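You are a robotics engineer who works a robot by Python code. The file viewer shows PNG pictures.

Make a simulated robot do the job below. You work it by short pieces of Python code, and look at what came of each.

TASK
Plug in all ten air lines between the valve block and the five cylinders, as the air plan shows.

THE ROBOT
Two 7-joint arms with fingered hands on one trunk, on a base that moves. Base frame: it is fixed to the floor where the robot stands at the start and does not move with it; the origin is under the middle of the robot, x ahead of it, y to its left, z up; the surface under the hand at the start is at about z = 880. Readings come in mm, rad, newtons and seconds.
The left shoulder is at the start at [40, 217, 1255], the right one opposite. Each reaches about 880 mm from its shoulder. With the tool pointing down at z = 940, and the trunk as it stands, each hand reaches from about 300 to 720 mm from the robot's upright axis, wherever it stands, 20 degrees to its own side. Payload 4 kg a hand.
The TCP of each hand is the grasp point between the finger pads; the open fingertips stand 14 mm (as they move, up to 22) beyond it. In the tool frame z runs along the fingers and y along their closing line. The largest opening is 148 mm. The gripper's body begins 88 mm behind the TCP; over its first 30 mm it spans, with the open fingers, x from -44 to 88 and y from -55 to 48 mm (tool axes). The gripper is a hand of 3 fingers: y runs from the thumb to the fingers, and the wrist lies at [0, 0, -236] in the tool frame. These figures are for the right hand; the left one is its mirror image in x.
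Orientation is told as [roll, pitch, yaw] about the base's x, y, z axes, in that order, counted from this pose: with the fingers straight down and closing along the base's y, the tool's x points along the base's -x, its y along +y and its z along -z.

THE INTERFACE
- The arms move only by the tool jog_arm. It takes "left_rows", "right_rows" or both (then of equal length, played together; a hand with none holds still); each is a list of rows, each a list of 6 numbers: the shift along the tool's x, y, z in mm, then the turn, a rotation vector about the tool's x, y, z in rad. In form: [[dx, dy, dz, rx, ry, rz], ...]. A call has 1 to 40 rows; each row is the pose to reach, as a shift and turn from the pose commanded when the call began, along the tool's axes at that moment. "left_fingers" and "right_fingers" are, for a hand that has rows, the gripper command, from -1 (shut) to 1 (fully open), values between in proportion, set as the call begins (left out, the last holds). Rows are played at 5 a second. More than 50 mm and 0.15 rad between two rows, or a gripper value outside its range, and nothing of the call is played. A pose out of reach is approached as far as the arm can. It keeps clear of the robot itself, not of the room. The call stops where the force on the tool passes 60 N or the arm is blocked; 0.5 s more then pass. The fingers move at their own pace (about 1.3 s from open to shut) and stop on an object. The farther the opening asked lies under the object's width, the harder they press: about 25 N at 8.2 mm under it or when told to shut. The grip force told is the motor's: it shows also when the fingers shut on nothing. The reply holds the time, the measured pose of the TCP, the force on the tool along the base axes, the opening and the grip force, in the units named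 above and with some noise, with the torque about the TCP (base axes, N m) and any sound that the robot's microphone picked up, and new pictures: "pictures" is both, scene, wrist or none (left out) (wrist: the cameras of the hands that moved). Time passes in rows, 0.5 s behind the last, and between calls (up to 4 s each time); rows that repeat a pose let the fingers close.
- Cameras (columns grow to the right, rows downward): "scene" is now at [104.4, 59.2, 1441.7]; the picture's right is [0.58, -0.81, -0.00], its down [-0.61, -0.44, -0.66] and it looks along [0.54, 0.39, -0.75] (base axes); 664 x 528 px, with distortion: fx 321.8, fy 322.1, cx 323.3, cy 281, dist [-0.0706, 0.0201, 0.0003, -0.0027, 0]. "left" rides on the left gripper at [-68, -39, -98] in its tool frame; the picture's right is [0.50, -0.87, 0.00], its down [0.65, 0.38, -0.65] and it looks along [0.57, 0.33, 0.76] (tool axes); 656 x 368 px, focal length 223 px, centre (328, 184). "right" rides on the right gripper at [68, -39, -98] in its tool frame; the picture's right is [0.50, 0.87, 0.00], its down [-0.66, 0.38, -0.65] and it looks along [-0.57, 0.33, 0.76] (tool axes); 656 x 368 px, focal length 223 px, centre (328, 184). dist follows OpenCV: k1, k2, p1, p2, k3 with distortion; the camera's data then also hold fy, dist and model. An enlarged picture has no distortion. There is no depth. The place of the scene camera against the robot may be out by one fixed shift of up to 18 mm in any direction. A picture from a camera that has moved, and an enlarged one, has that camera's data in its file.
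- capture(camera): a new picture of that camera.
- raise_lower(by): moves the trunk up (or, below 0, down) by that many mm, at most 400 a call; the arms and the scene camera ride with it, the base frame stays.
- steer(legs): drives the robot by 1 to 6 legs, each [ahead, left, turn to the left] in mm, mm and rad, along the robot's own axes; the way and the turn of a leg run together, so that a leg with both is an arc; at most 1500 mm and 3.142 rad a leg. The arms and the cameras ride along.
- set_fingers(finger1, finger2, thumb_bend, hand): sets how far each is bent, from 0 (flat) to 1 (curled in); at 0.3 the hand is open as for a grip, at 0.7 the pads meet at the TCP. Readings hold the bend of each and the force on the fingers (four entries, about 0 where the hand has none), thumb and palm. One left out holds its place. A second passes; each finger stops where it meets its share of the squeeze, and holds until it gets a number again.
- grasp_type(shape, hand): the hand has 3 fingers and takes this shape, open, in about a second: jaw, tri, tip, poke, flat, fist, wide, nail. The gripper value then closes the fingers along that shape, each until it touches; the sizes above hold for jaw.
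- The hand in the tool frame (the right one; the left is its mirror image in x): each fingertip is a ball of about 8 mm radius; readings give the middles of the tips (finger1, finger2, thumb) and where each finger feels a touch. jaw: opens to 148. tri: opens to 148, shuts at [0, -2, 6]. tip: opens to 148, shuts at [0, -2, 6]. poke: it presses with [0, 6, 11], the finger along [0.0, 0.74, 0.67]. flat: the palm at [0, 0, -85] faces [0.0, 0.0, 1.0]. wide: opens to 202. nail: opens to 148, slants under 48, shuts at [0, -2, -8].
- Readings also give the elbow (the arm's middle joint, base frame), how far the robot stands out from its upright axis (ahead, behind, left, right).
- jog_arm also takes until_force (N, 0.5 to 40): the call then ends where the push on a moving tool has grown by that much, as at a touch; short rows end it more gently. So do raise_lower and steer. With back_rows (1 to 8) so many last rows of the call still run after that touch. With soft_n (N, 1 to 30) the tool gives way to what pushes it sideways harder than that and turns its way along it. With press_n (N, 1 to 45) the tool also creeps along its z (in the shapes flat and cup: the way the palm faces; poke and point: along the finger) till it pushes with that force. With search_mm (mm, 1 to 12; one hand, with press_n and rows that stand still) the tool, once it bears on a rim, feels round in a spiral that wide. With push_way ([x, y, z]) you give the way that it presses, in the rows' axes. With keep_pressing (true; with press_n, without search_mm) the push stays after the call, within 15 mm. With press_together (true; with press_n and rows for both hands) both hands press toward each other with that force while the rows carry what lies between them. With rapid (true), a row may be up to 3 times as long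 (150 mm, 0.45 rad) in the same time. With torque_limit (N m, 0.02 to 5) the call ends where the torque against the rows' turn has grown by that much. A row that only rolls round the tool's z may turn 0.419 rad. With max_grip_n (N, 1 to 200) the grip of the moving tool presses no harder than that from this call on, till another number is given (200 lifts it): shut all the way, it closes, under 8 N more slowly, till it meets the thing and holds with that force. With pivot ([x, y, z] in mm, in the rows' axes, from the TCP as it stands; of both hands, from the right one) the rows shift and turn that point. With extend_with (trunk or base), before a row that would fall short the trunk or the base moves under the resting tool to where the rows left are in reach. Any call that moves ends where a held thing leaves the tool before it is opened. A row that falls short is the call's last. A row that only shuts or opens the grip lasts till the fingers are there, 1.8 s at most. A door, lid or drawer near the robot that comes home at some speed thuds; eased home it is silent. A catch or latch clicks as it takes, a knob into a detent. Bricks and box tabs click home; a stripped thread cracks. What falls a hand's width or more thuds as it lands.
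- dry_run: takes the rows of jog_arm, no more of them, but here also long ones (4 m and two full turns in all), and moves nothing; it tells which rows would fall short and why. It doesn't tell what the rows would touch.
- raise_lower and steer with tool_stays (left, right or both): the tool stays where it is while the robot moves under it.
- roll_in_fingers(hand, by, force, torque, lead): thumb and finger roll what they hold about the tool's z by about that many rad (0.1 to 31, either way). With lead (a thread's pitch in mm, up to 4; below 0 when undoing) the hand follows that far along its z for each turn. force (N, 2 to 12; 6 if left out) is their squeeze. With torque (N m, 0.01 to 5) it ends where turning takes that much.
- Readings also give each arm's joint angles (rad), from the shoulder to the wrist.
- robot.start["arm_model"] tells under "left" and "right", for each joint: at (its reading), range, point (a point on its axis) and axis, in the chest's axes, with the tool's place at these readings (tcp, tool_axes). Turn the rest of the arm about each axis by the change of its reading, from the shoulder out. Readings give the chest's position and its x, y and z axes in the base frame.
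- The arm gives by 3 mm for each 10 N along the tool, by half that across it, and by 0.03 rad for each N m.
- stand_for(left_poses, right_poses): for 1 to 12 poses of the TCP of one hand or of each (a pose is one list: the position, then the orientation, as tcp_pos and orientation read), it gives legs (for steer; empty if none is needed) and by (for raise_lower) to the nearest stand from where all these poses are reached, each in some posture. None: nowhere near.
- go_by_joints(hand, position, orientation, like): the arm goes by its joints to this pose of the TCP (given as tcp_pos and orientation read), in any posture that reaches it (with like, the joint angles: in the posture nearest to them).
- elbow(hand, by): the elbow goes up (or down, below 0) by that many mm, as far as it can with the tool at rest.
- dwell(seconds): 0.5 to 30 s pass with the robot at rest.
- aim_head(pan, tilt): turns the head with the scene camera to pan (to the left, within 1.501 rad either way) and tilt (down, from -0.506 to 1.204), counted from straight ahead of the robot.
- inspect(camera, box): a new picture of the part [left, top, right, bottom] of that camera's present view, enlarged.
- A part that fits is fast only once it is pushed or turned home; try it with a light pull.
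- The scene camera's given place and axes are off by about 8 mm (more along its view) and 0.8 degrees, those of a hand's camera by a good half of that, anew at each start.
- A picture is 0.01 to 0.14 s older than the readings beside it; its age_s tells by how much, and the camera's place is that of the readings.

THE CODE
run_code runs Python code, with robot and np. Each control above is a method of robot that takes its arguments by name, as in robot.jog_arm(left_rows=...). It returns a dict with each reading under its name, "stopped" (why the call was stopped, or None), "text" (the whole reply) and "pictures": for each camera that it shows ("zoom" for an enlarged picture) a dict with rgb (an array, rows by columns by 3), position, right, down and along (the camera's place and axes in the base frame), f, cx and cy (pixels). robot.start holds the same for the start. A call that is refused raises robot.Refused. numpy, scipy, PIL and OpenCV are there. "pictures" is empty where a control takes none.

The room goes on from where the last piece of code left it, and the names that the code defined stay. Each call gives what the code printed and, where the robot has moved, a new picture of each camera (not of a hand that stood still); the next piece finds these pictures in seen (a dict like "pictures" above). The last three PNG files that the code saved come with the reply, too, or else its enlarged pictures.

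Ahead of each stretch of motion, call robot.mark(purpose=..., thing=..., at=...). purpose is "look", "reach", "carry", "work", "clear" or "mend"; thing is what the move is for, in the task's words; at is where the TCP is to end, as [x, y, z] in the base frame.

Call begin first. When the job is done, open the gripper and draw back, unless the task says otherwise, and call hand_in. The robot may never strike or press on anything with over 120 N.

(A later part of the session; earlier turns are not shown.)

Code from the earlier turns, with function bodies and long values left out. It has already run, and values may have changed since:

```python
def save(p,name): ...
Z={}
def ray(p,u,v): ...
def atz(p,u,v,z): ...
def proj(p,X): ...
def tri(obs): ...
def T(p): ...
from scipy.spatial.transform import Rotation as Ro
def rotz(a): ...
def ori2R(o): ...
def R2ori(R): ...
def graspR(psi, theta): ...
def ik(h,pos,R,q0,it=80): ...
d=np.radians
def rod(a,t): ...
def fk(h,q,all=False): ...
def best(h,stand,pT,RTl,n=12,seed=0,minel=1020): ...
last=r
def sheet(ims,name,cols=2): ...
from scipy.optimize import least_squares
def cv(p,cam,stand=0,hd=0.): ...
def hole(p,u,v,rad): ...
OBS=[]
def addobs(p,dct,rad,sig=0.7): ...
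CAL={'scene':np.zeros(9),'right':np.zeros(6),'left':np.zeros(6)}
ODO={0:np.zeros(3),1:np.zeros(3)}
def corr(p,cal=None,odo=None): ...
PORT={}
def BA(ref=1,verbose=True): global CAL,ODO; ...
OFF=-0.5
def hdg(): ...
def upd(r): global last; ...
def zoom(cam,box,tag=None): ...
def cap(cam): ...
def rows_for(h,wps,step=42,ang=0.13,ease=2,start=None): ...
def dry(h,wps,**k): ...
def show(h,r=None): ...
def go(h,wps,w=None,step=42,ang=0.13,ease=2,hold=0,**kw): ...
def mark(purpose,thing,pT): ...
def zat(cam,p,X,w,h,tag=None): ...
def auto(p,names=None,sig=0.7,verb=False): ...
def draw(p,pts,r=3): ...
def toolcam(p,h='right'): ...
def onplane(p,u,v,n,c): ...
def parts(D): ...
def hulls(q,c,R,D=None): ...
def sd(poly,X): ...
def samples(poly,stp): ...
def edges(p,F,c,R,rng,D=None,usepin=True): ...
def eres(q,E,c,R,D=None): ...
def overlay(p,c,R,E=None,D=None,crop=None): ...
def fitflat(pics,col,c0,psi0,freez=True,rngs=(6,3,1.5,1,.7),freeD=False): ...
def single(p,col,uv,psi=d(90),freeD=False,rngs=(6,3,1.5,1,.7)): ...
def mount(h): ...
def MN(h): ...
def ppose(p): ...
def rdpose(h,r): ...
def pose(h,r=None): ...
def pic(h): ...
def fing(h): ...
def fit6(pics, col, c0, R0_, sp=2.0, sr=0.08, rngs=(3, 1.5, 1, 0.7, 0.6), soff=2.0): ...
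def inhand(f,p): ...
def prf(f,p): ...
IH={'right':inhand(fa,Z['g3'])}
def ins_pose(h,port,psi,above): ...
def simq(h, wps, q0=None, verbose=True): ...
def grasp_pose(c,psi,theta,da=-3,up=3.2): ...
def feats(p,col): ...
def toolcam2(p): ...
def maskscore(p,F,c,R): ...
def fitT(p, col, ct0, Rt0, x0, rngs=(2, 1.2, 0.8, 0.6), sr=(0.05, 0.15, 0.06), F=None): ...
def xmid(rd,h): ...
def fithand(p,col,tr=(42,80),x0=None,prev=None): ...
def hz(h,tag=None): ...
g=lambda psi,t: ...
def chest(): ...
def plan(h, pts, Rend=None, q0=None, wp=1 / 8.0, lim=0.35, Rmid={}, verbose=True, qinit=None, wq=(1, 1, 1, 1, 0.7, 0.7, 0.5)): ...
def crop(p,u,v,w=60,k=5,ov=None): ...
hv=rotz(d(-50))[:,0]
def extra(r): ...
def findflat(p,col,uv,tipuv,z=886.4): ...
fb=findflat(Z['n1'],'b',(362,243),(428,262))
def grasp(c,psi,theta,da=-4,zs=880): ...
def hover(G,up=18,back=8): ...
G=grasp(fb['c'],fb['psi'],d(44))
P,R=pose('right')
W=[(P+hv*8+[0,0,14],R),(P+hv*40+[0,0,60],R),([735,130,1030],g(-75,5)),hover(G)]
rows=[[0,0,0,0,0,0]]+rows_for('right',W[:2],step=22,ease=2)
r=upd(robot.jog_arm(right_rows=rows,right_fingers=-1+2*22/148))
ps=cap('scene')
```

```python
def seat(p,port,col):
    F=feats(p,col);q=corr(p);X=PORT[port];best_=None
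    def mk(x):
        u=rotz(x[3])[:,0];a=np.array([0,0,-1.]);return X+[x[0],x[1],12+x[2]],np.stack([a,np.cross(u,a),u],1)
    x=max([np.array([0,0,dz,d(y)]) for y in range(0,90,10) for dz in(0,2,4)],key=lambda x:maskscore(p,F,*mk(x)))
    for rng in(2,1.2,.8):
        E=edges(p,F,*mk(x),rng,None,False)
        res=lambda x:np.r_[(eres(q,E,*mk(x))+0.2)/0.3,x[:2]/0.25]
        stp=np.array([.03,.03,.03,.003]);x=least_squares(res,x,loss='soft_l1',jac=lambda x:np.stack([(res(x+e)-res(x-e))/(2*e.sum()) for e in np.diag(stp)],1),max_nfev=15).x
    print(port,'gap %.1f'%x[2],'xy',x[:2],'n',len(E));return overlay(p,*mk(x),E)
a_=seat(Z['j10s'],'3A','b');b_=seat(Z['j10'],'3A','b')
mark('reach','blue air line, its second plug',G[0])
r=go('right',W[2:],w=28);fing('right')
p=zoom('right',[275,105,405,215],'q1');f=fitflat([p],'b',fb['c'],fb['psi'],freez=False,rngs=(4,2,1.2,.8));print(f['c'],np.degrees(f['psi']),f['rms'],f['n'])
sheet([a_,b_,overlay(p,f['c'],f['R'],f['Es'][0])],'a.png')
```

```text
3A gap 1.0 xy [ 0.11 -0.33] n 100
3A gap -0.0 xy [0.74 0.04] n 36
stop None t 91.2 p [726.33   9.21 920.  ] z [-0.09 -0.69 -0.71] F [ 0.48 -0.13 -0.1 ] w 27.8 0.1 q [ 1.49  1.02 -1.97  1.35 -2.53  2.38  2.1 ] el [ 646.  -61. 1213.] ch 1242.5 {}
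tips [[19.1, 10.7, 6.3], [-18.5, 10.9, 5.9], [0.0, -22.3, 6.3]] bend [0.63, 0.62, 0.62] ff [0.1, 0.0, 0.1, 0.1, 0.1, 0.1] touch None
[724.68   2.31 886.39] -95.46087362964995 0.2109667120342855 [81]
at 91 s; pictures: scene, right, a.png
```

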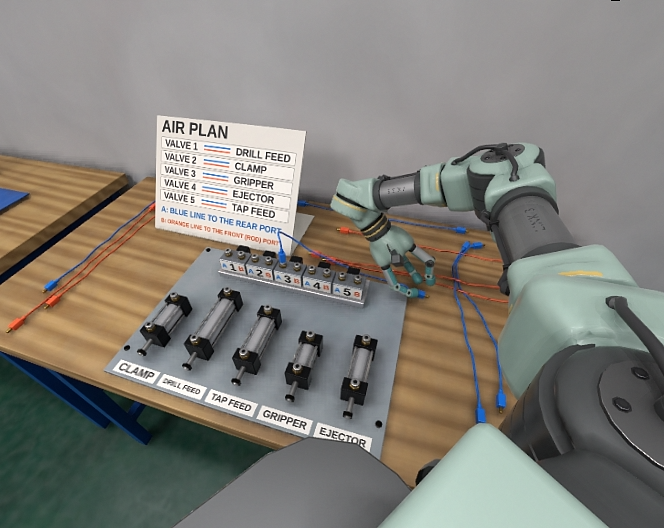

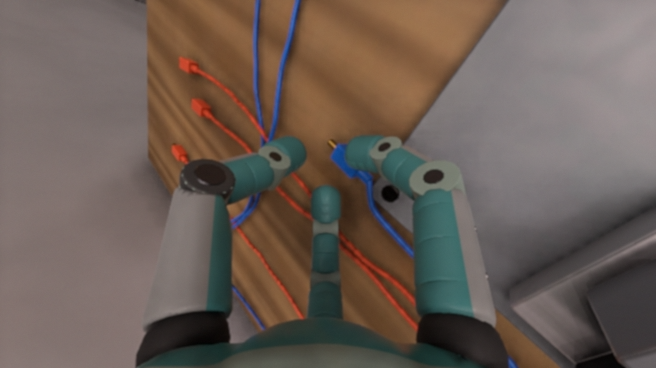

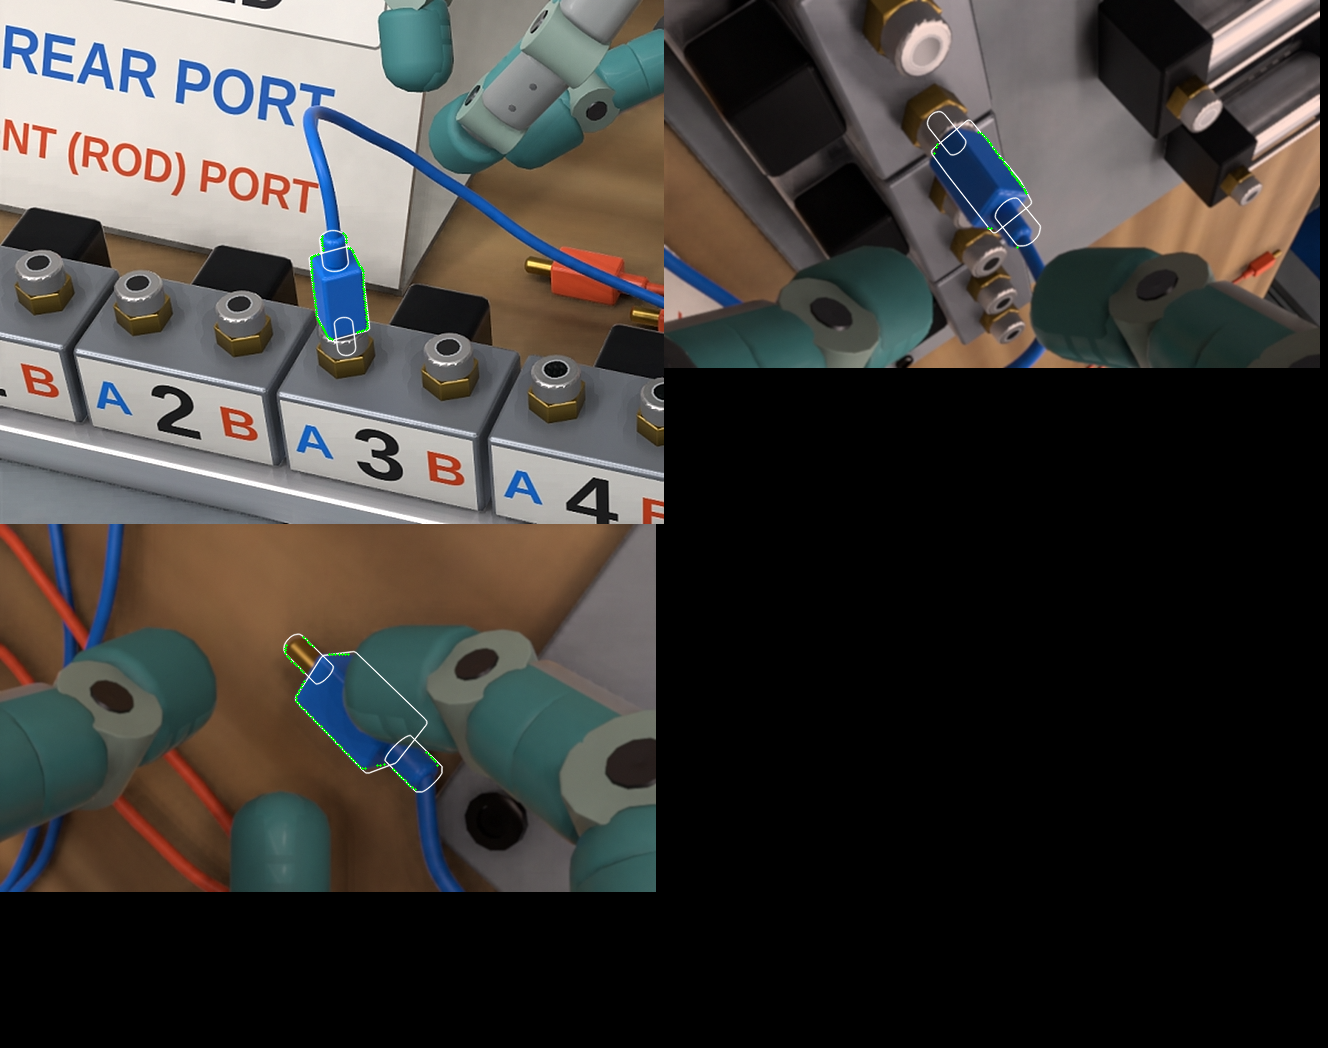

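```python
def descend(h,G,over=3.0,uf=4):
    P,R=pose(h)
    rows=rows_for(h,[(G[0]+[0,0,3],G[1])],step=5,ang=0.05,ease=0)
    n=len(rows);rows+=[list(np.r_[np.array(rows[-1][:3])+R.T@np.array([0,0,-(3+over)*k/2]),rows[-1][3:]]) for k in(1,2)]
    rows=[[float(x) for x in r_] for r_ in rows]
    r=upd(robot.jog_arm(**{h+'_rows':rows},until_force=uf));show(h);fing(h);print('off',pose(h)[0]-G[0]);return r
def pinch(h,b=0.75):
    r=upd(robot.set_fingers(finger1=b,finger2=b,hand=h));show(h);fing(h);return r
G=grasp(f['c'],d(-96),d(44),da=-4.5)
r=descend('right',G)
if abs(pose('right')[0][2]-G[0][2])<2.5:
    r=pinch('right')
    p=hz('right','q2');f=fithand(p,'b',tr=(38,70),x0=0)
    sheet([overlay(p,f['c'],f['R'],f['Es'][0])],'a.png',1)
```

```text
stop stopped in row 6 (right hand): the force on the tool changed by as much as was asked; the commanded pose now lies on the row's line, as far along as the tool got t 93.2 p [724.82   7.03 902.87] z [-0.08 -0.69 -0.72] F [ 0.23 -1.51  3.7 ] w 27.9 0.1 q [ 1.44  1.01 -1.97  1.35 -2.48  2.29  2.15] el [ 644.  -54. 1208.] ch 1247.0 {}
tips [[19.0, 8.6, 6.2], [-18.5, 10.9, 5.9], [0.0, -22.3, 6.3]] bend [0.63, 0.62, 0.62] ff [3.4, 0.0, 0.0, 0.1, 0.0, 0.0] touch [[33.1, 24.1, -2.9], None, None]
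off [-0.2   1.46  1.86]
stop None t 94.3 p [723.86   7.16 901.03] z [-0.07 -0.69 -0.72] F [0.17 0.27 0.9 ] w 16.3 6.5 q [ 1.44  1.01 -1.97  1.35 -2.48  2.29  2.15] el [ 644.  -54. 1208.] ch 1247.0 {}
tips [[14.9, 5.5, 6.1], [-8.9, 1.9, 3.5], [0.0, -22.3, 6.3]] bend [0.66, 0.7, 0.62] ff [6.1, 6.1, 0.0, 0.0, 0.0, 0.1] touch [[9.3, 5.0, 5.3], [-3.9, 3.1, 5.5], None]
ct [-0.    4.09 15.71] theta 48.9 side 2.0 roll 15.5 tip [  0.83 -11.27  33.34] | pinch a,u [-7.86  8.07] thumb [10.24 25.  ] | bias -0.00 rms 0.21 n 107 sdrot [0.82 0.63 0.32]
at 94 s; pictures: scene, right, a.png
```

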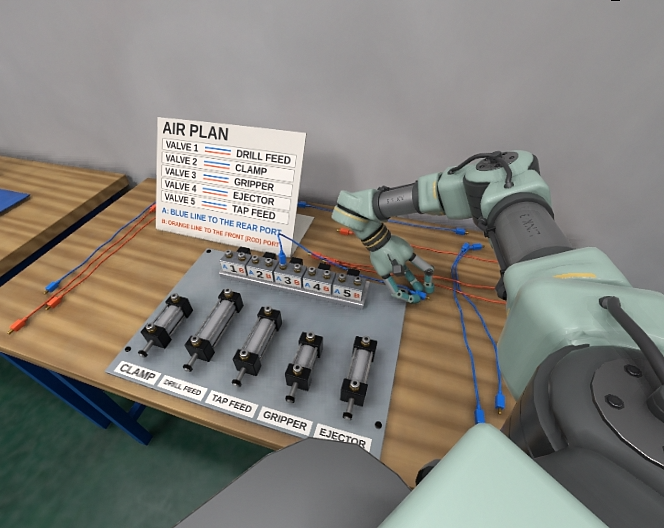

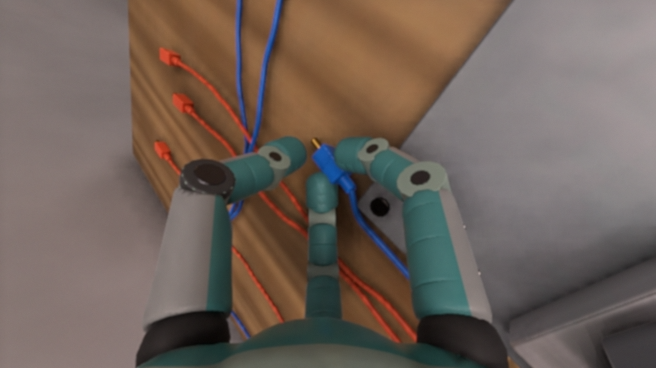

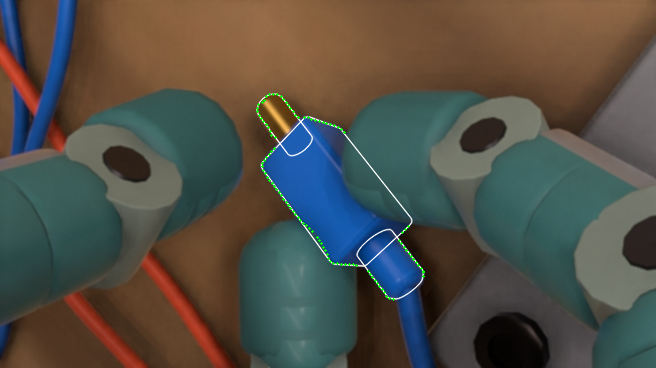

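```python
f=fithand(p,'b',tr=(38,70),x0=2.8)
mark('carry','blue air line to the gripper cylinder rear port',PORT['grR']+[0,0,25])
P,R=pose('right')
r=go('right',[(P+[0,3,35],R)],step=14);fing('right')
p=hz('right','q3');f=fithand(p,'b',tr=(38,70),x0=xmid(last,'right')/0.6)
P,R=pose('right');zat('scene',cap('scene'),P,60,48,'q3s')
sheet([overlay(p,f['c'],f['R'],f['Es'][0]),overlay(Z['q3s'],f['c'],f['R'])],'a.png')
```

```text
ct [ 2.78  2.3  11.28] theta 52.9 side -0.6 roll 13.2 tip [  2.54 -11.81  29.94] | pinch a,u [-6.02  2.76] thumb [10.9 21.4] | bias -0.29 rms 0.16 n 97 sdrot [0.76 0.56 0.28]
stop None t 95.7 p [725.16  10.67 935.76] z [-0.07 -0.69 -0.72] F [ 0.2   0.36 -0.7 ] w 16.3 5.8 q [ 1.55  1.02 -2.02  1.4  -2.5   2.38  2.1 ] el [ 644.  -62. 1230.] ch 1247.0 {}
tips [[14.9, 5.5, 6.1], [-8.9, 1.9, 3.5], [0.0, -22.3, 6.3]] bend [0.66, 0.7, 0.62] ff [6.1, 6.1, 0.0, 0.0, 0.0, 0.0] touch [[8.9, 5.4, 5.0], [-4.1, 2.6, 5.3], None]
ct [ 2.69  2.33 11.4 ] theta 52.7 side -0.3 roll 12.3 tip [  2.58 -11.84  30.02] | pinch a,u [-6.08  2.9 ] thumb [10.87 21.6 ] | bias -0.37 rms 0.13 n 91 sdrot [0.89 0.55 0.28]
at 96 s; pictures: scene, right, a.png
```

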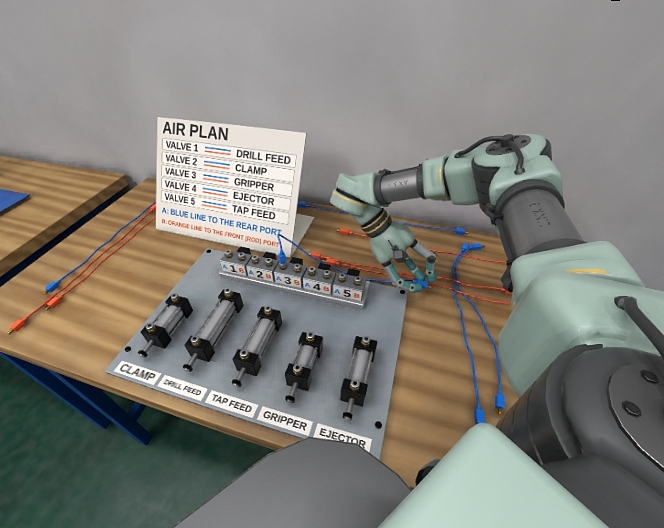

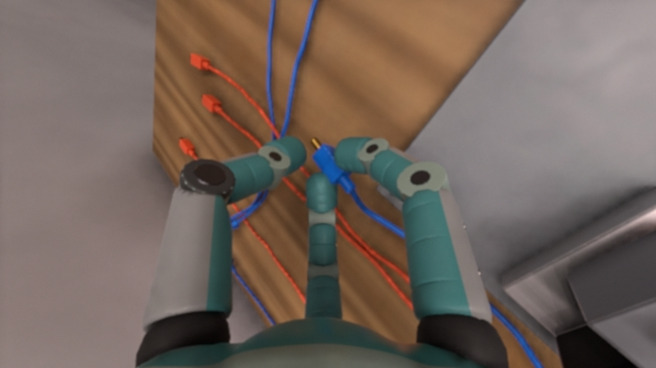

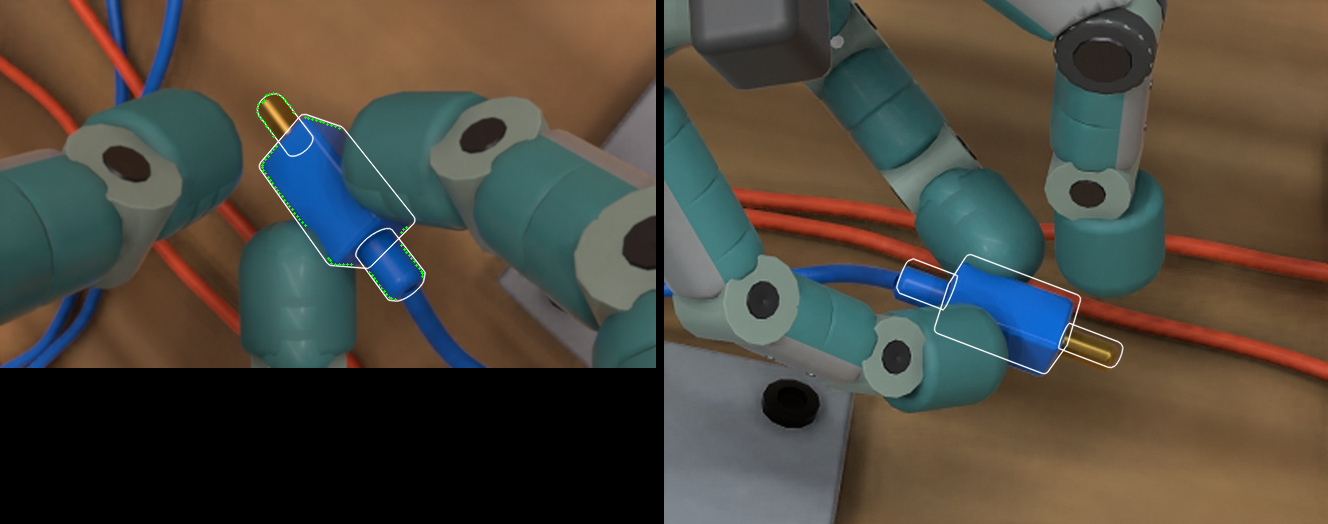

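```python
r=upd(robot.set_fingers(finger1=0.9,finger2=0.9,thumb_bend=0.68,hand='right'));show('right');fing('right')
p=hz('right','q4');f=fithand(p,'b',tr=(38,80),x0=xmid(last,'right')/0.6,prev=(f['ct'],f['Rt']))
P,R=pose('right');zat('scene',cap('scene'),P,60,48,'q4s')
sheet([overlay(p,f['c'],f['R'],f['Es'][0]),overlay(Z['q4s'],f['c'],f['R'])],'a.png')
```

```text
stop None t 96.7 p [725.14  10.67 935.57] z [-0.07 -0.69 -0.72] F [ 0.32  0.02 -0.7 ] w 5.6 11.8 q [ 1.55  1.02 -2.02  1.4  -2.5   2.38  2.1 ] el [ 648.  -63. 1230.] ch 1247.0 {}
tips [[14.3, 4.3, 5.5], [-8.2, 0.2, 2.5], [-0.1, -10.8, 7.3]] bend [0.67, 0.71, 0.69] ff [10.3, 10.4, 0.0, 0.1, 2.4, 0.0] touch [[9.0, 3.2, 4.8], [-4.2, 0.9, 5.0], [-2.5, -6.7, 8.2]]
ct [ 2.72  0.71 10.19] theta 57.1 side 1.0 roll 12.1 tip [  3.11 -12.02  29.82] | pinch a,u [-6.02  2.11] thumb [ 3.79 10.36] | bias -0.36 rms 0.08 n 52 sdrot [1.5  0.58 0.3 ]
at 97 s; pictures: scene, right, a.png
```

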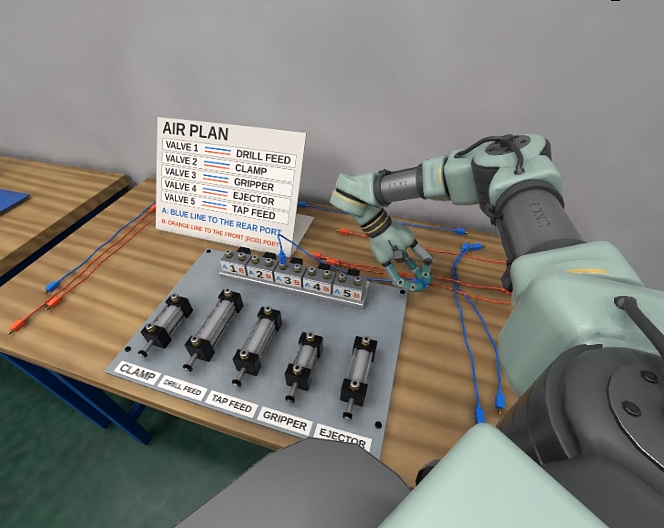

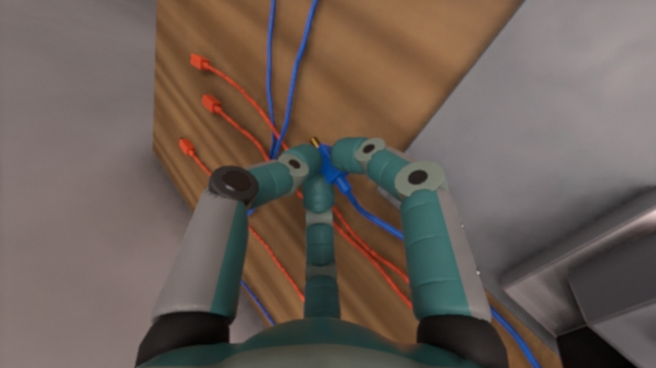

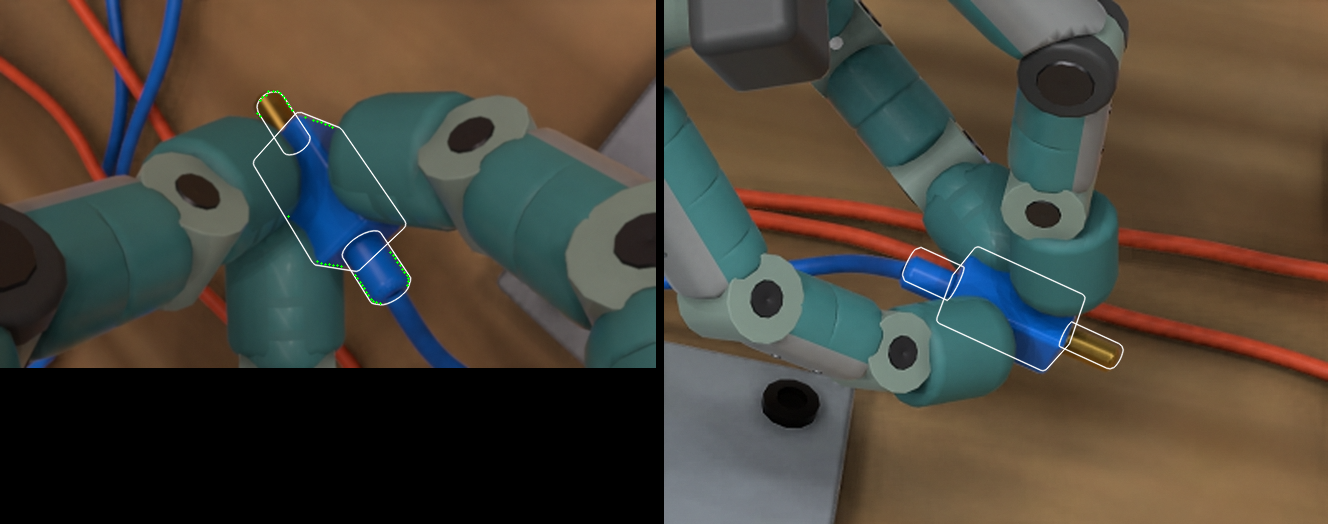

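```python
IH['right']=(f['ct'],f['Rt']);XH={'right':f['ct'][0]}
def between(h,pts,Rend,fr=None):
    P,R=pose(h);L=np.cumsum([np.linalg.norm(np.array(b)-np.array(a)) for a,b in zip([P]+pts[:-1],pts)]);fr=L/L[-1] if fr is None else fr
    rv=Ro.from_matrix(R.T@Rend).as_rotvec()
    return [(np.array(p,float),R@Ro.from_rotvec(rv*t).as_matrix()) for p,t in zip(pts,fr)]
E=ins_pose('right','grR',d(-30),18)
W=between('right',[[690,25,1030],[600,95,1085],[535,175,1055],E[0]],E[1],[.25,.62,.92,1])
dry('right',W+[ins_pose('right','grR',d(-30),-15)]);print(simq('right',W,verbose=False),[w[1][:,2] for w in W])
```

```text
18 every row is in reach
right fingertips at the last pose, as now bent (base frame): [[450.0, 310.0, 962.0], [456.0, 333.0, 962.0], [462.0, 323.0, 953.0]]
[ 1.45  1.19 -1.59  1.92 -1.54  1.47  1.44] [array([-0.06, -0.46, -0.88]), array([-0.22, -0.09, -0.97]), array([-0.45,  0.14, -0.88]), array([-0.51,  0.18, -0.84])]
at 97 s; pictures: scene
```

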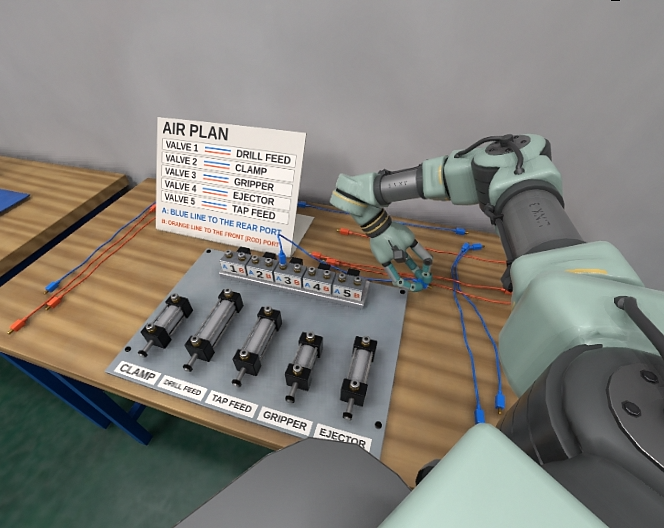

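```python
def fitJ(p,ps_,col,ct0,Rt0,x0,sx=0.8,rngs=(1.8,1.2,.8,.6)):
    F=feats(p,col);Fs=feats(ps_,col);q=corr(p);qs=corr(ps_);P,R=ppose(p);x=np.zeros(8)
    def un(x): return ct0+x[:3],Rt0@Ro.from_rotvec(x[3:6]).as_matrix()
    for rng in rngs:
        ct,Rt=un(x);E=edges(p,F,P+R@ct,R@Rt,min(rng,1.2));Es=edges(ps_,Fs,P+R@ct,R@Rt,rng)
        def res(x):
            ct,Rt=un(x);return np.r_[(eres(q,E,P+R@ct,R@Rt)-x[6]*(E[:,0]!=1))/0.2,(eres(qs,Es,P+R@ct,R@Rt)-x[7]*(Es[:,0]!=1))/0.4,(ct[0]-x0)/sx*2,x[1:3]/3,x[3:6]/.08,(x[6]+.3)/0.15,(x[7]+.2)/0.1]
        stp=np.r_[[.03]*3,[.002]*3,.02,.02]
        sol=least_squares(res,x,loss='soft_l1',f_scale=1,x_scale=stp*30,jac=lambda x:np.stack([(res(x+e)-res(x-e))/(2*e.sum()) for e in np.diag(stp)],1),max_nfev=15);x=sol.x
    ct,Rt=un(x);print('joint ct',ct,'tip',ct+23.4*Rt[:,0],'n',len(E),len(Es),'rms %.2f'%(0.2*np.sqrt(np.mean(sol.fun**2))))
    return dict(ct=ct,Rt=Rt,c=P+R@ct,R=R@Rt,Es=[E,Es])
def measure(h,port,col,x0=None,scene=True):
    p=hz(h,'mh');f=fithand(p,col,tr=(40,76),x0=XH[h] if x0 is None else x0,prev=IH[h])
    pw=zat(h,pic(h),PORT[port],130,73,'mw');gw=auto(pw,[port]);X=PORT[port].copy();ims=[]
    ps_=zat('scene',cap('scene'),PORT[port]+[0,0,22],62,50,'ms');gs=auto(ps_,[port]) if scene else {}
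    if port in gw:
        Xw=atz(corr(pw),gw[port][0]-OFF,gw[port][1]-OFF,X[2]);print('wrist hole',Xw-X);OBS.append((pw,port,*gw[port],1.0))
    if port in gs:
        Xs=atz(corr(ps_),gs[port][0]-OFF,gs[port][1]-OFF,X[2]);print('scene hole',Xs-X);OBS.append((dict(ps_),port,*gs[port],1.5))
    if port in gw:
        o,dd=ray(corr(pw),gw[port][0]-OFF,gw[port][1]-OFF);X=o+dd*((X-o)@dd)
    if port in gs:
        sh=np.array(gs[port])-(proj(corr(ps_),X)[0]+OFF);ps_['cx']+=sh[0];ps_['cy']+=sh[1]
        f=fitJ(p,ps_,col,f['ct'],f['Rt'],f['ct'][0])
    IH[h]=(f['ct'],f['Rt']);XH[h]=f['ct'][0];tip=f['c']+23.4*f['R'][:,0];print('port',X-PORT[port],'tip-port',tip-X,'axis',f['R'][:,0])
    mk=lambda p_:{'':proj(corr(p_),X)[0]+OFF}
    sheet([draw(overlay(p,f['c'],f['R'],f['Es'][0]),mk(p)),draw(pw,mk(pw)),draw(overlay(ps_,f['c'],f['R'],f['Es'][-1] if len(f['Es'])>1 else None),mk(ps_)),ps_],'a.png')
    return X
mark('carry','blue air line to the gripper cylinder rear port',E[0])
r=go('right',W,step=36);fing('right')
X=measure('right','grR','b')
```

```text
stop None t 100.6 p [522.3  198.69 996.54] z [-0.52  0.19 -0.84] F [ 0.46 -0.22 -0.7 ] w 5.5 11.4 q [ 1.4   1.2  -1.54  1.92 -1.55  1.48  1.43] el [ 640. -126. 1230.] ch 1253.5 {}
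tips [[14.3, 4.3, 5.5], [-8.2, 0.2, 2.5], [-0.3, -10.7, 5.8]] bend [0.67, 0.71, 0.69] ff [9.8, 10.2, 0.1, 0.0, 2.3, 0.0] touch [[8.7, 2.5, 5.3], [-3.5, 1.1, 4.9], [-1.5, -6.1, 9.3]]
ct [ 2.72  0.89 10.21] theta 54.3 side 2.9 roll 16.8 tip [  3.91 -12.75  29.18] | pinch a,u [-5.81  2.59] thumb [ 3.03 10.53] | bias -0.37 rms 0.12 n 37 sdrot [2.34 1.52 0.62]
wrist hole [ 2.37 -2.54  0.  ]
scene hole [-0.13 -0.17  0.  ]
joint ct [ 2.36  1.2  10.61] tip [  3.39 -12.3   29.69] n 42 36 rms 0.11
port [ 1.33 -1.08 -1.72] tip-port [-2.08  2.06 20.8 ] axis [ 0.03 -0.03 -1.  ]
at 101 s; pictures: scene, right, a.png
```

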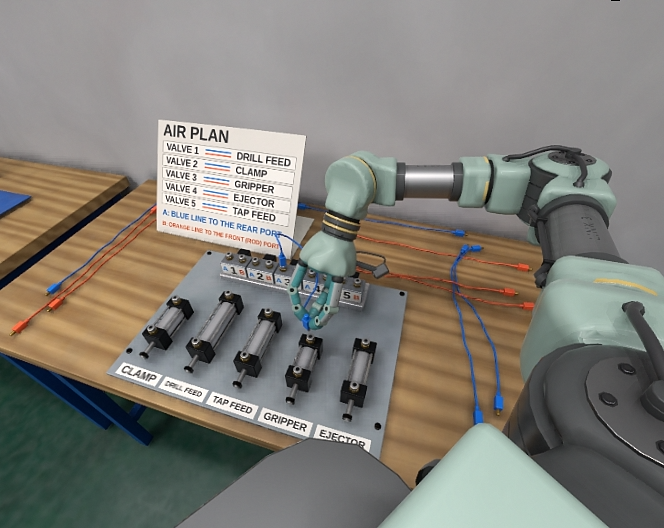

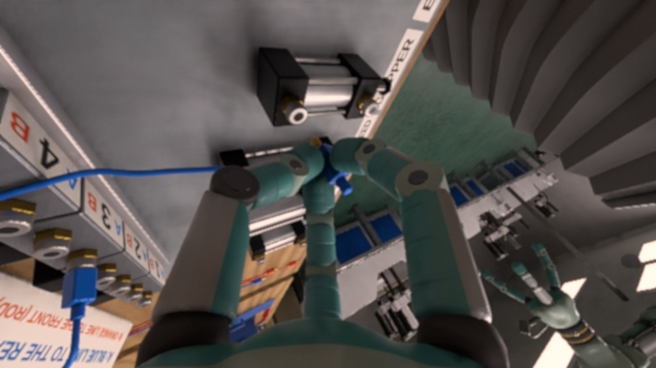

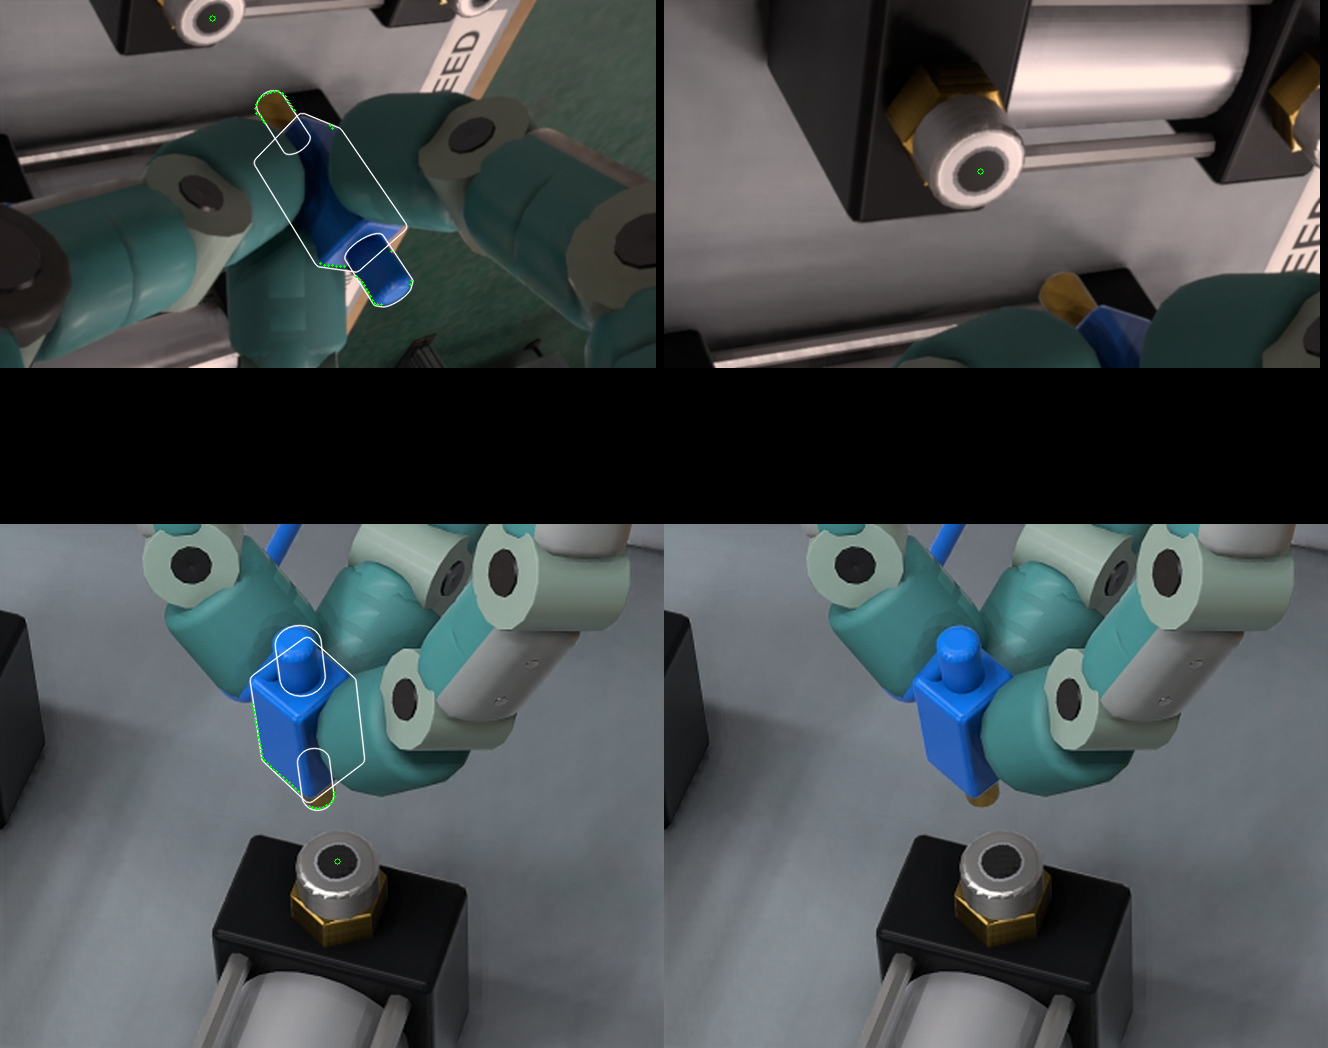

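```python
OBS=[o for o in OBS if not(o[0] is Z['i1q'] and o[1]=='clR')]
sol=BA(verbose=False);print(np.sqrt(np.mean(sol.fun**2)),np.abs(sol.fun).max(),np.degrees(CAL['right'][:3]),CAL['right'][3:],PORT['grR'],PORT['3A'],PORT['clR'],PORT['b2L'])
for o in OBS:
    if o[0]['cam']=='right':
        q=corr(o[0],CAL,ODO);X_=PORT[o[1]];dep=(X_-q['position'])@q['along']
        if dep<200: print(o[1],round(dep),((proj(q,X_)[0]+OFF-np.array(o[2:4]))*dep/q['f']).round(2),end='; ')
zoom('scene',[260,220,380,345],'w1')
```

```text
0.6143261770136825 3.2548559237556858 [-0.05  0.37 -0.1 ] [-0.41 -0.91 -7.39] [517.46 197.03 943.89] [676.73 311.85 951.6 ] [531.5  496.59 943.95] [842.14 256.06 886.17]
b2L 188 [-0.33 -0.1 ]; b2L 145 [0.11 0.11]; 3B 134 [-0.24  0.13]; 3A 164 [-0.47  0.13]; 2B 195 [-0.65 -0.16]; 3A 159 [ 0.77 -0.25]; grR 157 [0.22 0.83];
at 101 s; pictures: 243_zoom.png
```

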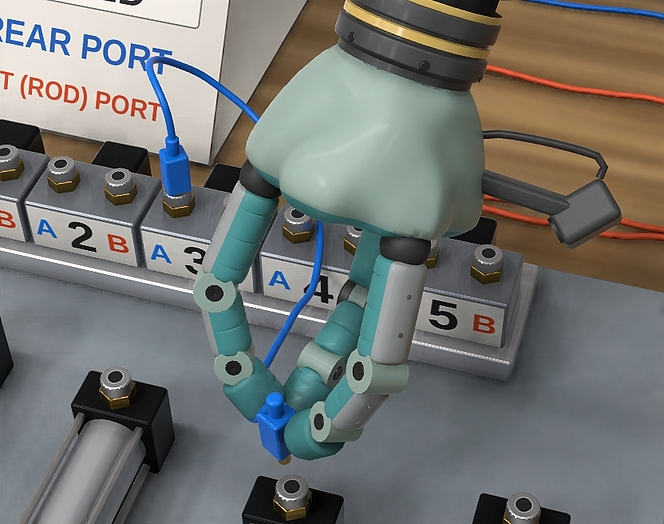

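```python
def measure(h,port,col,x0=None,scene=True,log=True):
    p=hz(h,'mh');f=fithand(p,col,tr=(40,76),x0=XH[h] if x0 is None else x0,prev=IH[h])
    pw=zat(h,pic(h),PORT[port],130,73,'mw');gw=auto(pw,[port]);X=PORT[port].copy()
    ps_=zat('scene',cap('scene'),PORT[port]+[0,0,22],62,50,'ms');gs=auto(ps_,[port]) if scene else {}
    ob=[]
    if port in gw: ob.append((corr(pw),gw[port][0]-OFF,gw[port][1]-OFF));print('wrist hole',atz(*ob[-1],X[2])-X,end=' ');OBS.append((pw,port,*gw[port],1.0))
    if port in gs: ob.append((corr(ps_),gs[port][0]-OFF,gs[port][1]-OFF));print('scene hole',atz(*ob[-1],X[2])-X,end=' ');OBS.append((dict(ps_),port,*gs[port],1.5))
    if len(ob)==2: X,e=tri(ob);print('tri',X-PORT[port],e)
    if port in gw:
        o,dd=ray(*ob[0]);X=o+dd*((X-o)@dd)
    if port in gs:
        sh=np.array(gs[port])-(proj(corr(ps_),X)[0]+OFF);ps_['cx']+=sh[0];ps_['cy']+=sh[1];SH[0]=sh/ps_['f']
        f=fitJ(p,ps_,col,f['ct'],f['Rt'],f['ct'][0])
    else: SH[0]=None
    IH[h]=(f['ct'],f['Rt']);XH[h]=f['ct'][0];tip=f['c']+23.4*f['R'][:,0];print('port',X-PORT[port],'tip-port',tip-X,'axis',f['R'][:,0])
    mk=lambda p_:{'':proj(corr(p_),X)[0]+OFF}
    sheet([draw(overlay(p,f['c'],f['R'],f['Es'][0]),mk(p)),draw(pw,mk(pw)),draw(overlay(ps_,f['c'],f['R'],f['Es'][-1] if len(f['Es'])>1 else None),mk(ps_)),ps_],'a.png')
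    return X
SH=[None]
def near(h,X,col,psi,above=3,move=True):
    if move: go(h,[ins_pose(h,X,psi,above)],step=8,ang=0.04,ease=1,hold=1);fing(h)
    p=hz(h,'nh');f=fitT(p,col,*IH[h],XH[h],rngs=(1.5,1,.7));ps_=zat('scene',cap('scene'),X+[0,0,15],50,40,'ns')
    if SH[0] is not None: ps_['cx']+=SH[0][0]*ps_['f'];ps_['cy']+=SH[0][1]*ps_['f']
    tip=f['c']+23.4*f['R'][:,0];print('tip-port',tip-X,'axis',f['R'][:,0],'n',f['n'],'shift in hand',f['ct']-IH[h][0])
    mk=lambda p_:{'':proj(corr(p_),X)[0]+OFF};o1=draw(overlay(p,f['c'],f['R']),mk(p),1);o2=draw(overlay(ps_,f['c'],f['R']),mk(ps_),1)
    u1=proj(corr(p),X)[0];u2=proj(corr(ps_),X)[0]
    sheet([crop(p,*u1,55,4,o1),crop(p,*u1,55,4),crop(ps_,*(u2-[0,15]),55,4,o2),crop(ps_,*(u2-[0,15]),55,4)],'a.png')
    return tip-X,f
X=measure('right','grR','b')
off,f=near('right',X,'b',d(-30))
```

```text
ct [ 2.36  0.73 11.41] theta 52.8 side 3.9 roll 16.8 tip [  3.93 -13.38  30.01] | pinch a,u [-6.76  3.46] thumb [ 2.25 11.12] | bias -0.32 rms 0.11 n 38 sdrot [2.28 1.38 0.56]
wrist hole [ 0.44 -1.06  0.  ] scene hole [-0.09  0.07  0.  ] tri [ 0.09 -0.1  -0.64] [0.4, 0.4]
joint ct [ 1.83  1.29 11.82] tip [  2.9  -12.26  30.87] n 42 36 rms 0.11
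port [-0.05 -0.38 -0.8 ] tip-port [-2.14  2.05 20.86] axis [ 0.03 -0.03 -1.  ]
stop None t 102.1 p [524.72 194.93 978.64] z [-0.55  0.18 -0.82] F [-0.44 -0.09  0.  ] w 5.5 11.2 q [ 1.35  1.2  -1.54  1.87 -1.52  1.46  1.29] el [ 644. -125. 1219.] ch 1253.5 {}
tips [[14.3, 4.3, 5.5], [-8.2, 0.2, 2.5], [-0.3, -10.7, 5.8]] bend [0.67, 0.71, 0.69] ff [9.8, 10.2, 0.0, 0.0, 2.1, 0.1] touch [[8.9, 2.9, 5.0], [-3.7, 1.0, 5.9], [-1.7, -6.4, 8.5]]
tip-port [-0.88 -0.64  3.09] axis [-0.01  0.02 -1.  ] n 52 shift in hand [-0.   -0.08  0.04]
at 102 s; pictures: scene, right, a.png
```

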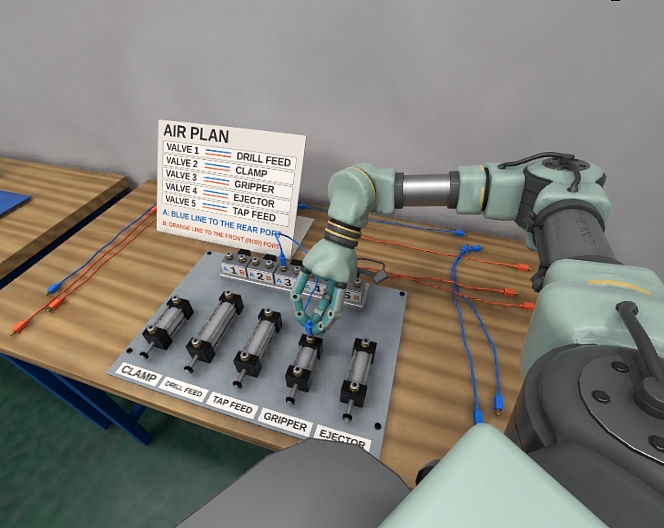

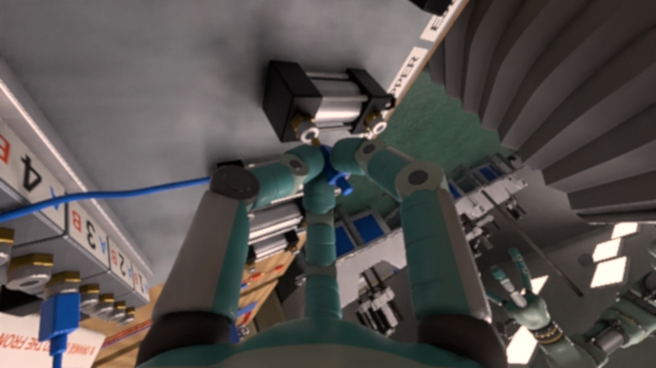

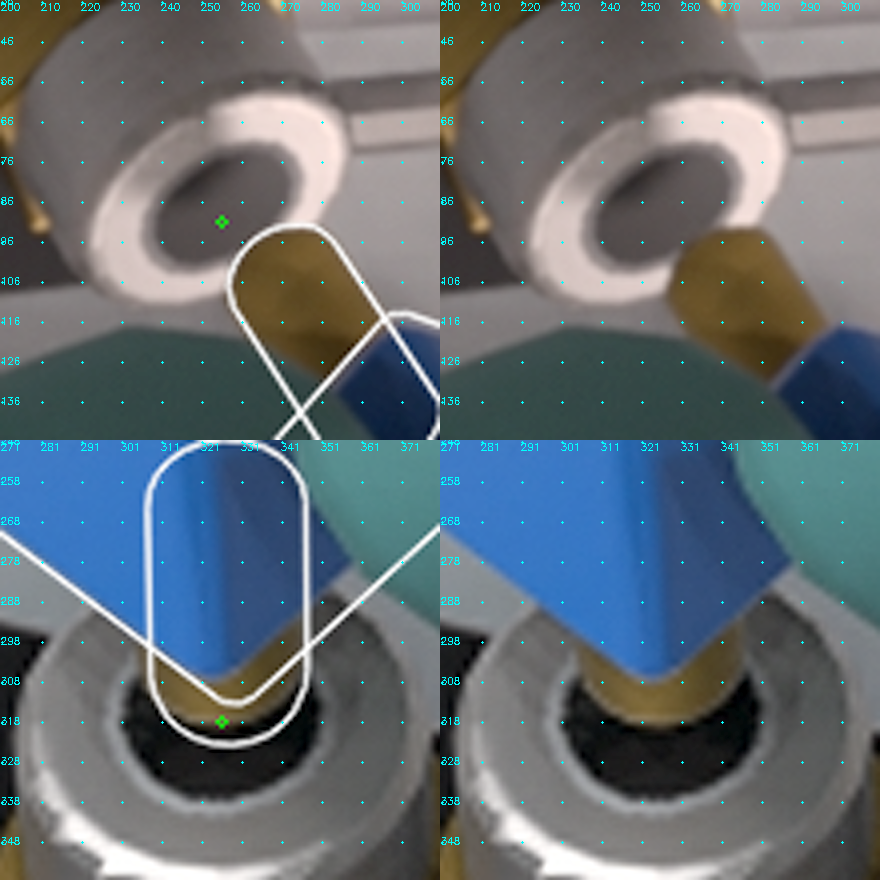

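```python
def push(h,port,col,off,psi,thing,depth=22,uf=19,hs=0.0):
    P,R=pose(h);hv=rotz(psi)[:,0];sh=np.r_[-off[:2],0];mark('work',thing,P+sh+[0,0,-off[2]-10.5])
    D=[sh+[0,0,-0.5],sh+[0,0,-off[2]],sh+[0,0,-off[2]-2.5]]+[sh+hv*hs*max(z-6,0)/16+[0,0,-off[2]-z] for z in np.arange(5,depth+.1,2.5)]
    rows=[[float(x) for x in np.r_[R.T@v,0,0,0]] for v in D]
    r=upd(robot.jog_arm(**{h+'_rows':rows},until_force=uf));show(h);fing(h);print('went',pose(h)[0]-P,'heard',r.get('heard'))
    p=hz(h,'ph');ps_=zat('scene',cap('scene'),PORT[port]+[0,0,15],50,40,'ps');im=seat(ps_,port,col);sheet([p,ps_,im],'a.png');return r
r=push('right','grR','b',np.array([-0.4,-0.3,3.6]),d(-30),'blue air line into the gripper cylinder rear port')
```

```text
stop None t 104.5 p [527.31 195.08 961.88] z [-0.55  0.19 -0.81] F [ 2.25 -0.48 13.7 ] w 5.0 12.7 q [ 1.31  1.19 -1.55  1.84 -1.52  1.42  1.27] el [ 641. -121. 1212.] ch 1253.7 {'heard': 'snap'}
tips [[13.9, 6.0, 5.4], [-9.3, 0.7, 2.9], [0.6, -8.5, 5.1]] bend [0.67, 0.71, 0.69] ff [11.5, 12.7, 0.0, 0.0, 1.7, 0.0] touch [[8.4, 4.4, 4.7], [-4.0, 2.3, 5.9], [-2.0, -4.1, 9.6]]
went [  2.59   0.15 -16.76] heard snap
grR gap -0.8 xy [-0.04  0.1 ] n 26
at 104 s; pictures: scene, right, a.png
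```

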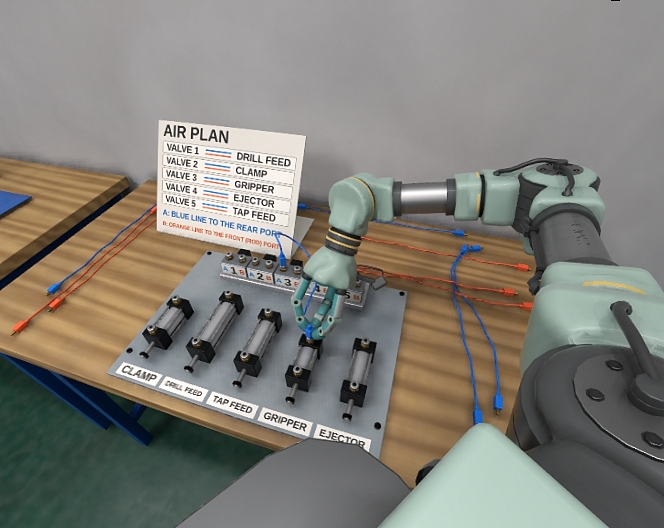

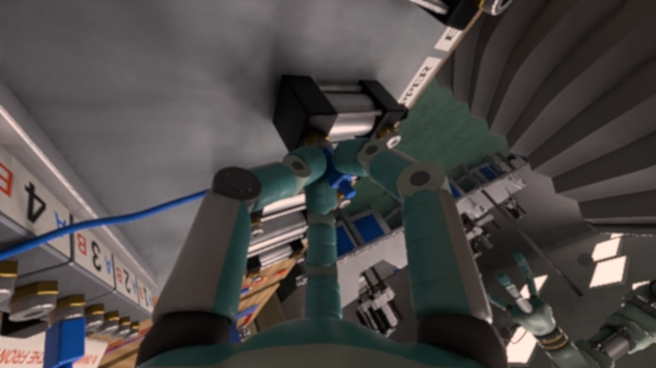

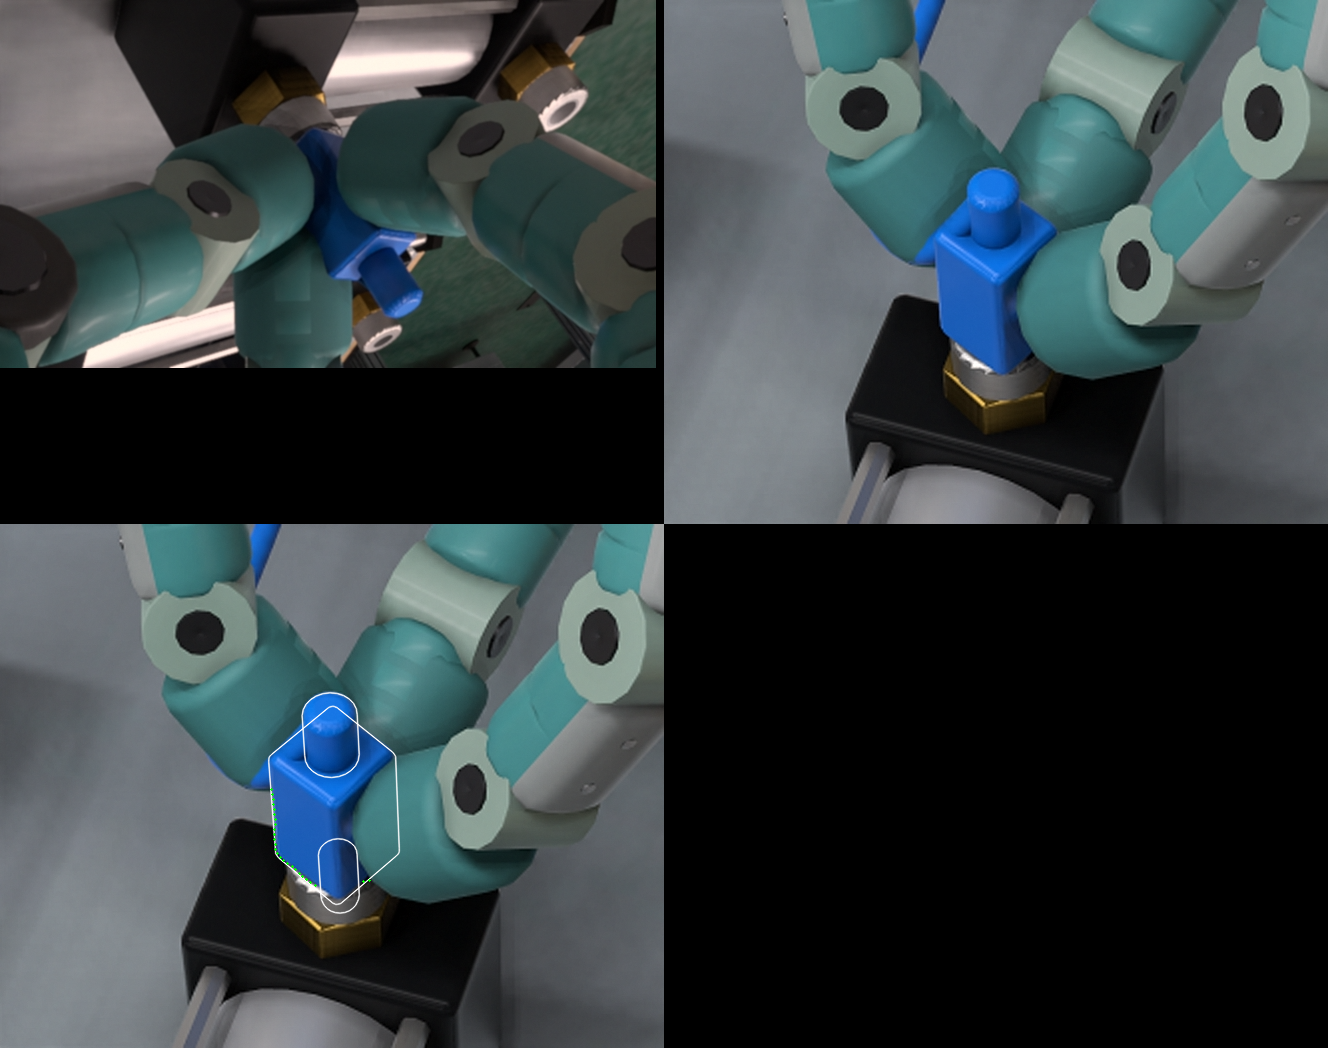

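```python
def release(h,psi,thing,relief=None,more=[],w=23,up=60,out=30,step=30):
    P,R=pose(h);hv=rotz(psi)[:,0];Fz=last[h+'_ft_force'][2];rl=max(Fz*0.6,0) if relief is None else relief
    W=[(P+hv*5+[0,0,14],R),(P+hv*out+[0,0,up],R)]+more;mark('clear',thing,W[1][0])
    rows=[[0.,0,0,0,0,0]]*2+rows_for(h,W,step=step,ease=2);dz=R.T@np.array([0,0,rl])
    rows=[[float(x) for x in np.r_[np.array(r_[:3])+dz,r_[3:]]] for r_ in rows]
    r=upd(robot.jog_arm(**{h+'_rows':rows,h+'_fingers':-1+2*w/148}));show(h);print('heard',r.get('heard'));return r
r=release('right',d(-30),'blue air line at the gripper cylinder',up=85,out=40)
ps=cap('scene');zoom('scene',[250,215,400,335],'v1');p=zat('scene',ps,PORT['grR']+[0,0,15],50,40,'ps');im=seat(p,'grR','b')
sheet([Z['v1'],im],'a.png')
```

```text
stop None t 106.4 p [ 560.9   176.25 1049.65] z [-0.55  0.18 -0.82] F [-0.88 -1.01  0.2 ] w 24.0 0.0 q [ 1.48  1.26 -1.49  1.8  -1.52  1.72  1.16] el [ 637. -143. 1245.] ch 1253.4 {}
heard None
grR gap -0.5 xy [0.02 0.33] n 79
at 106 s; pictures: scene, right, a.png
```

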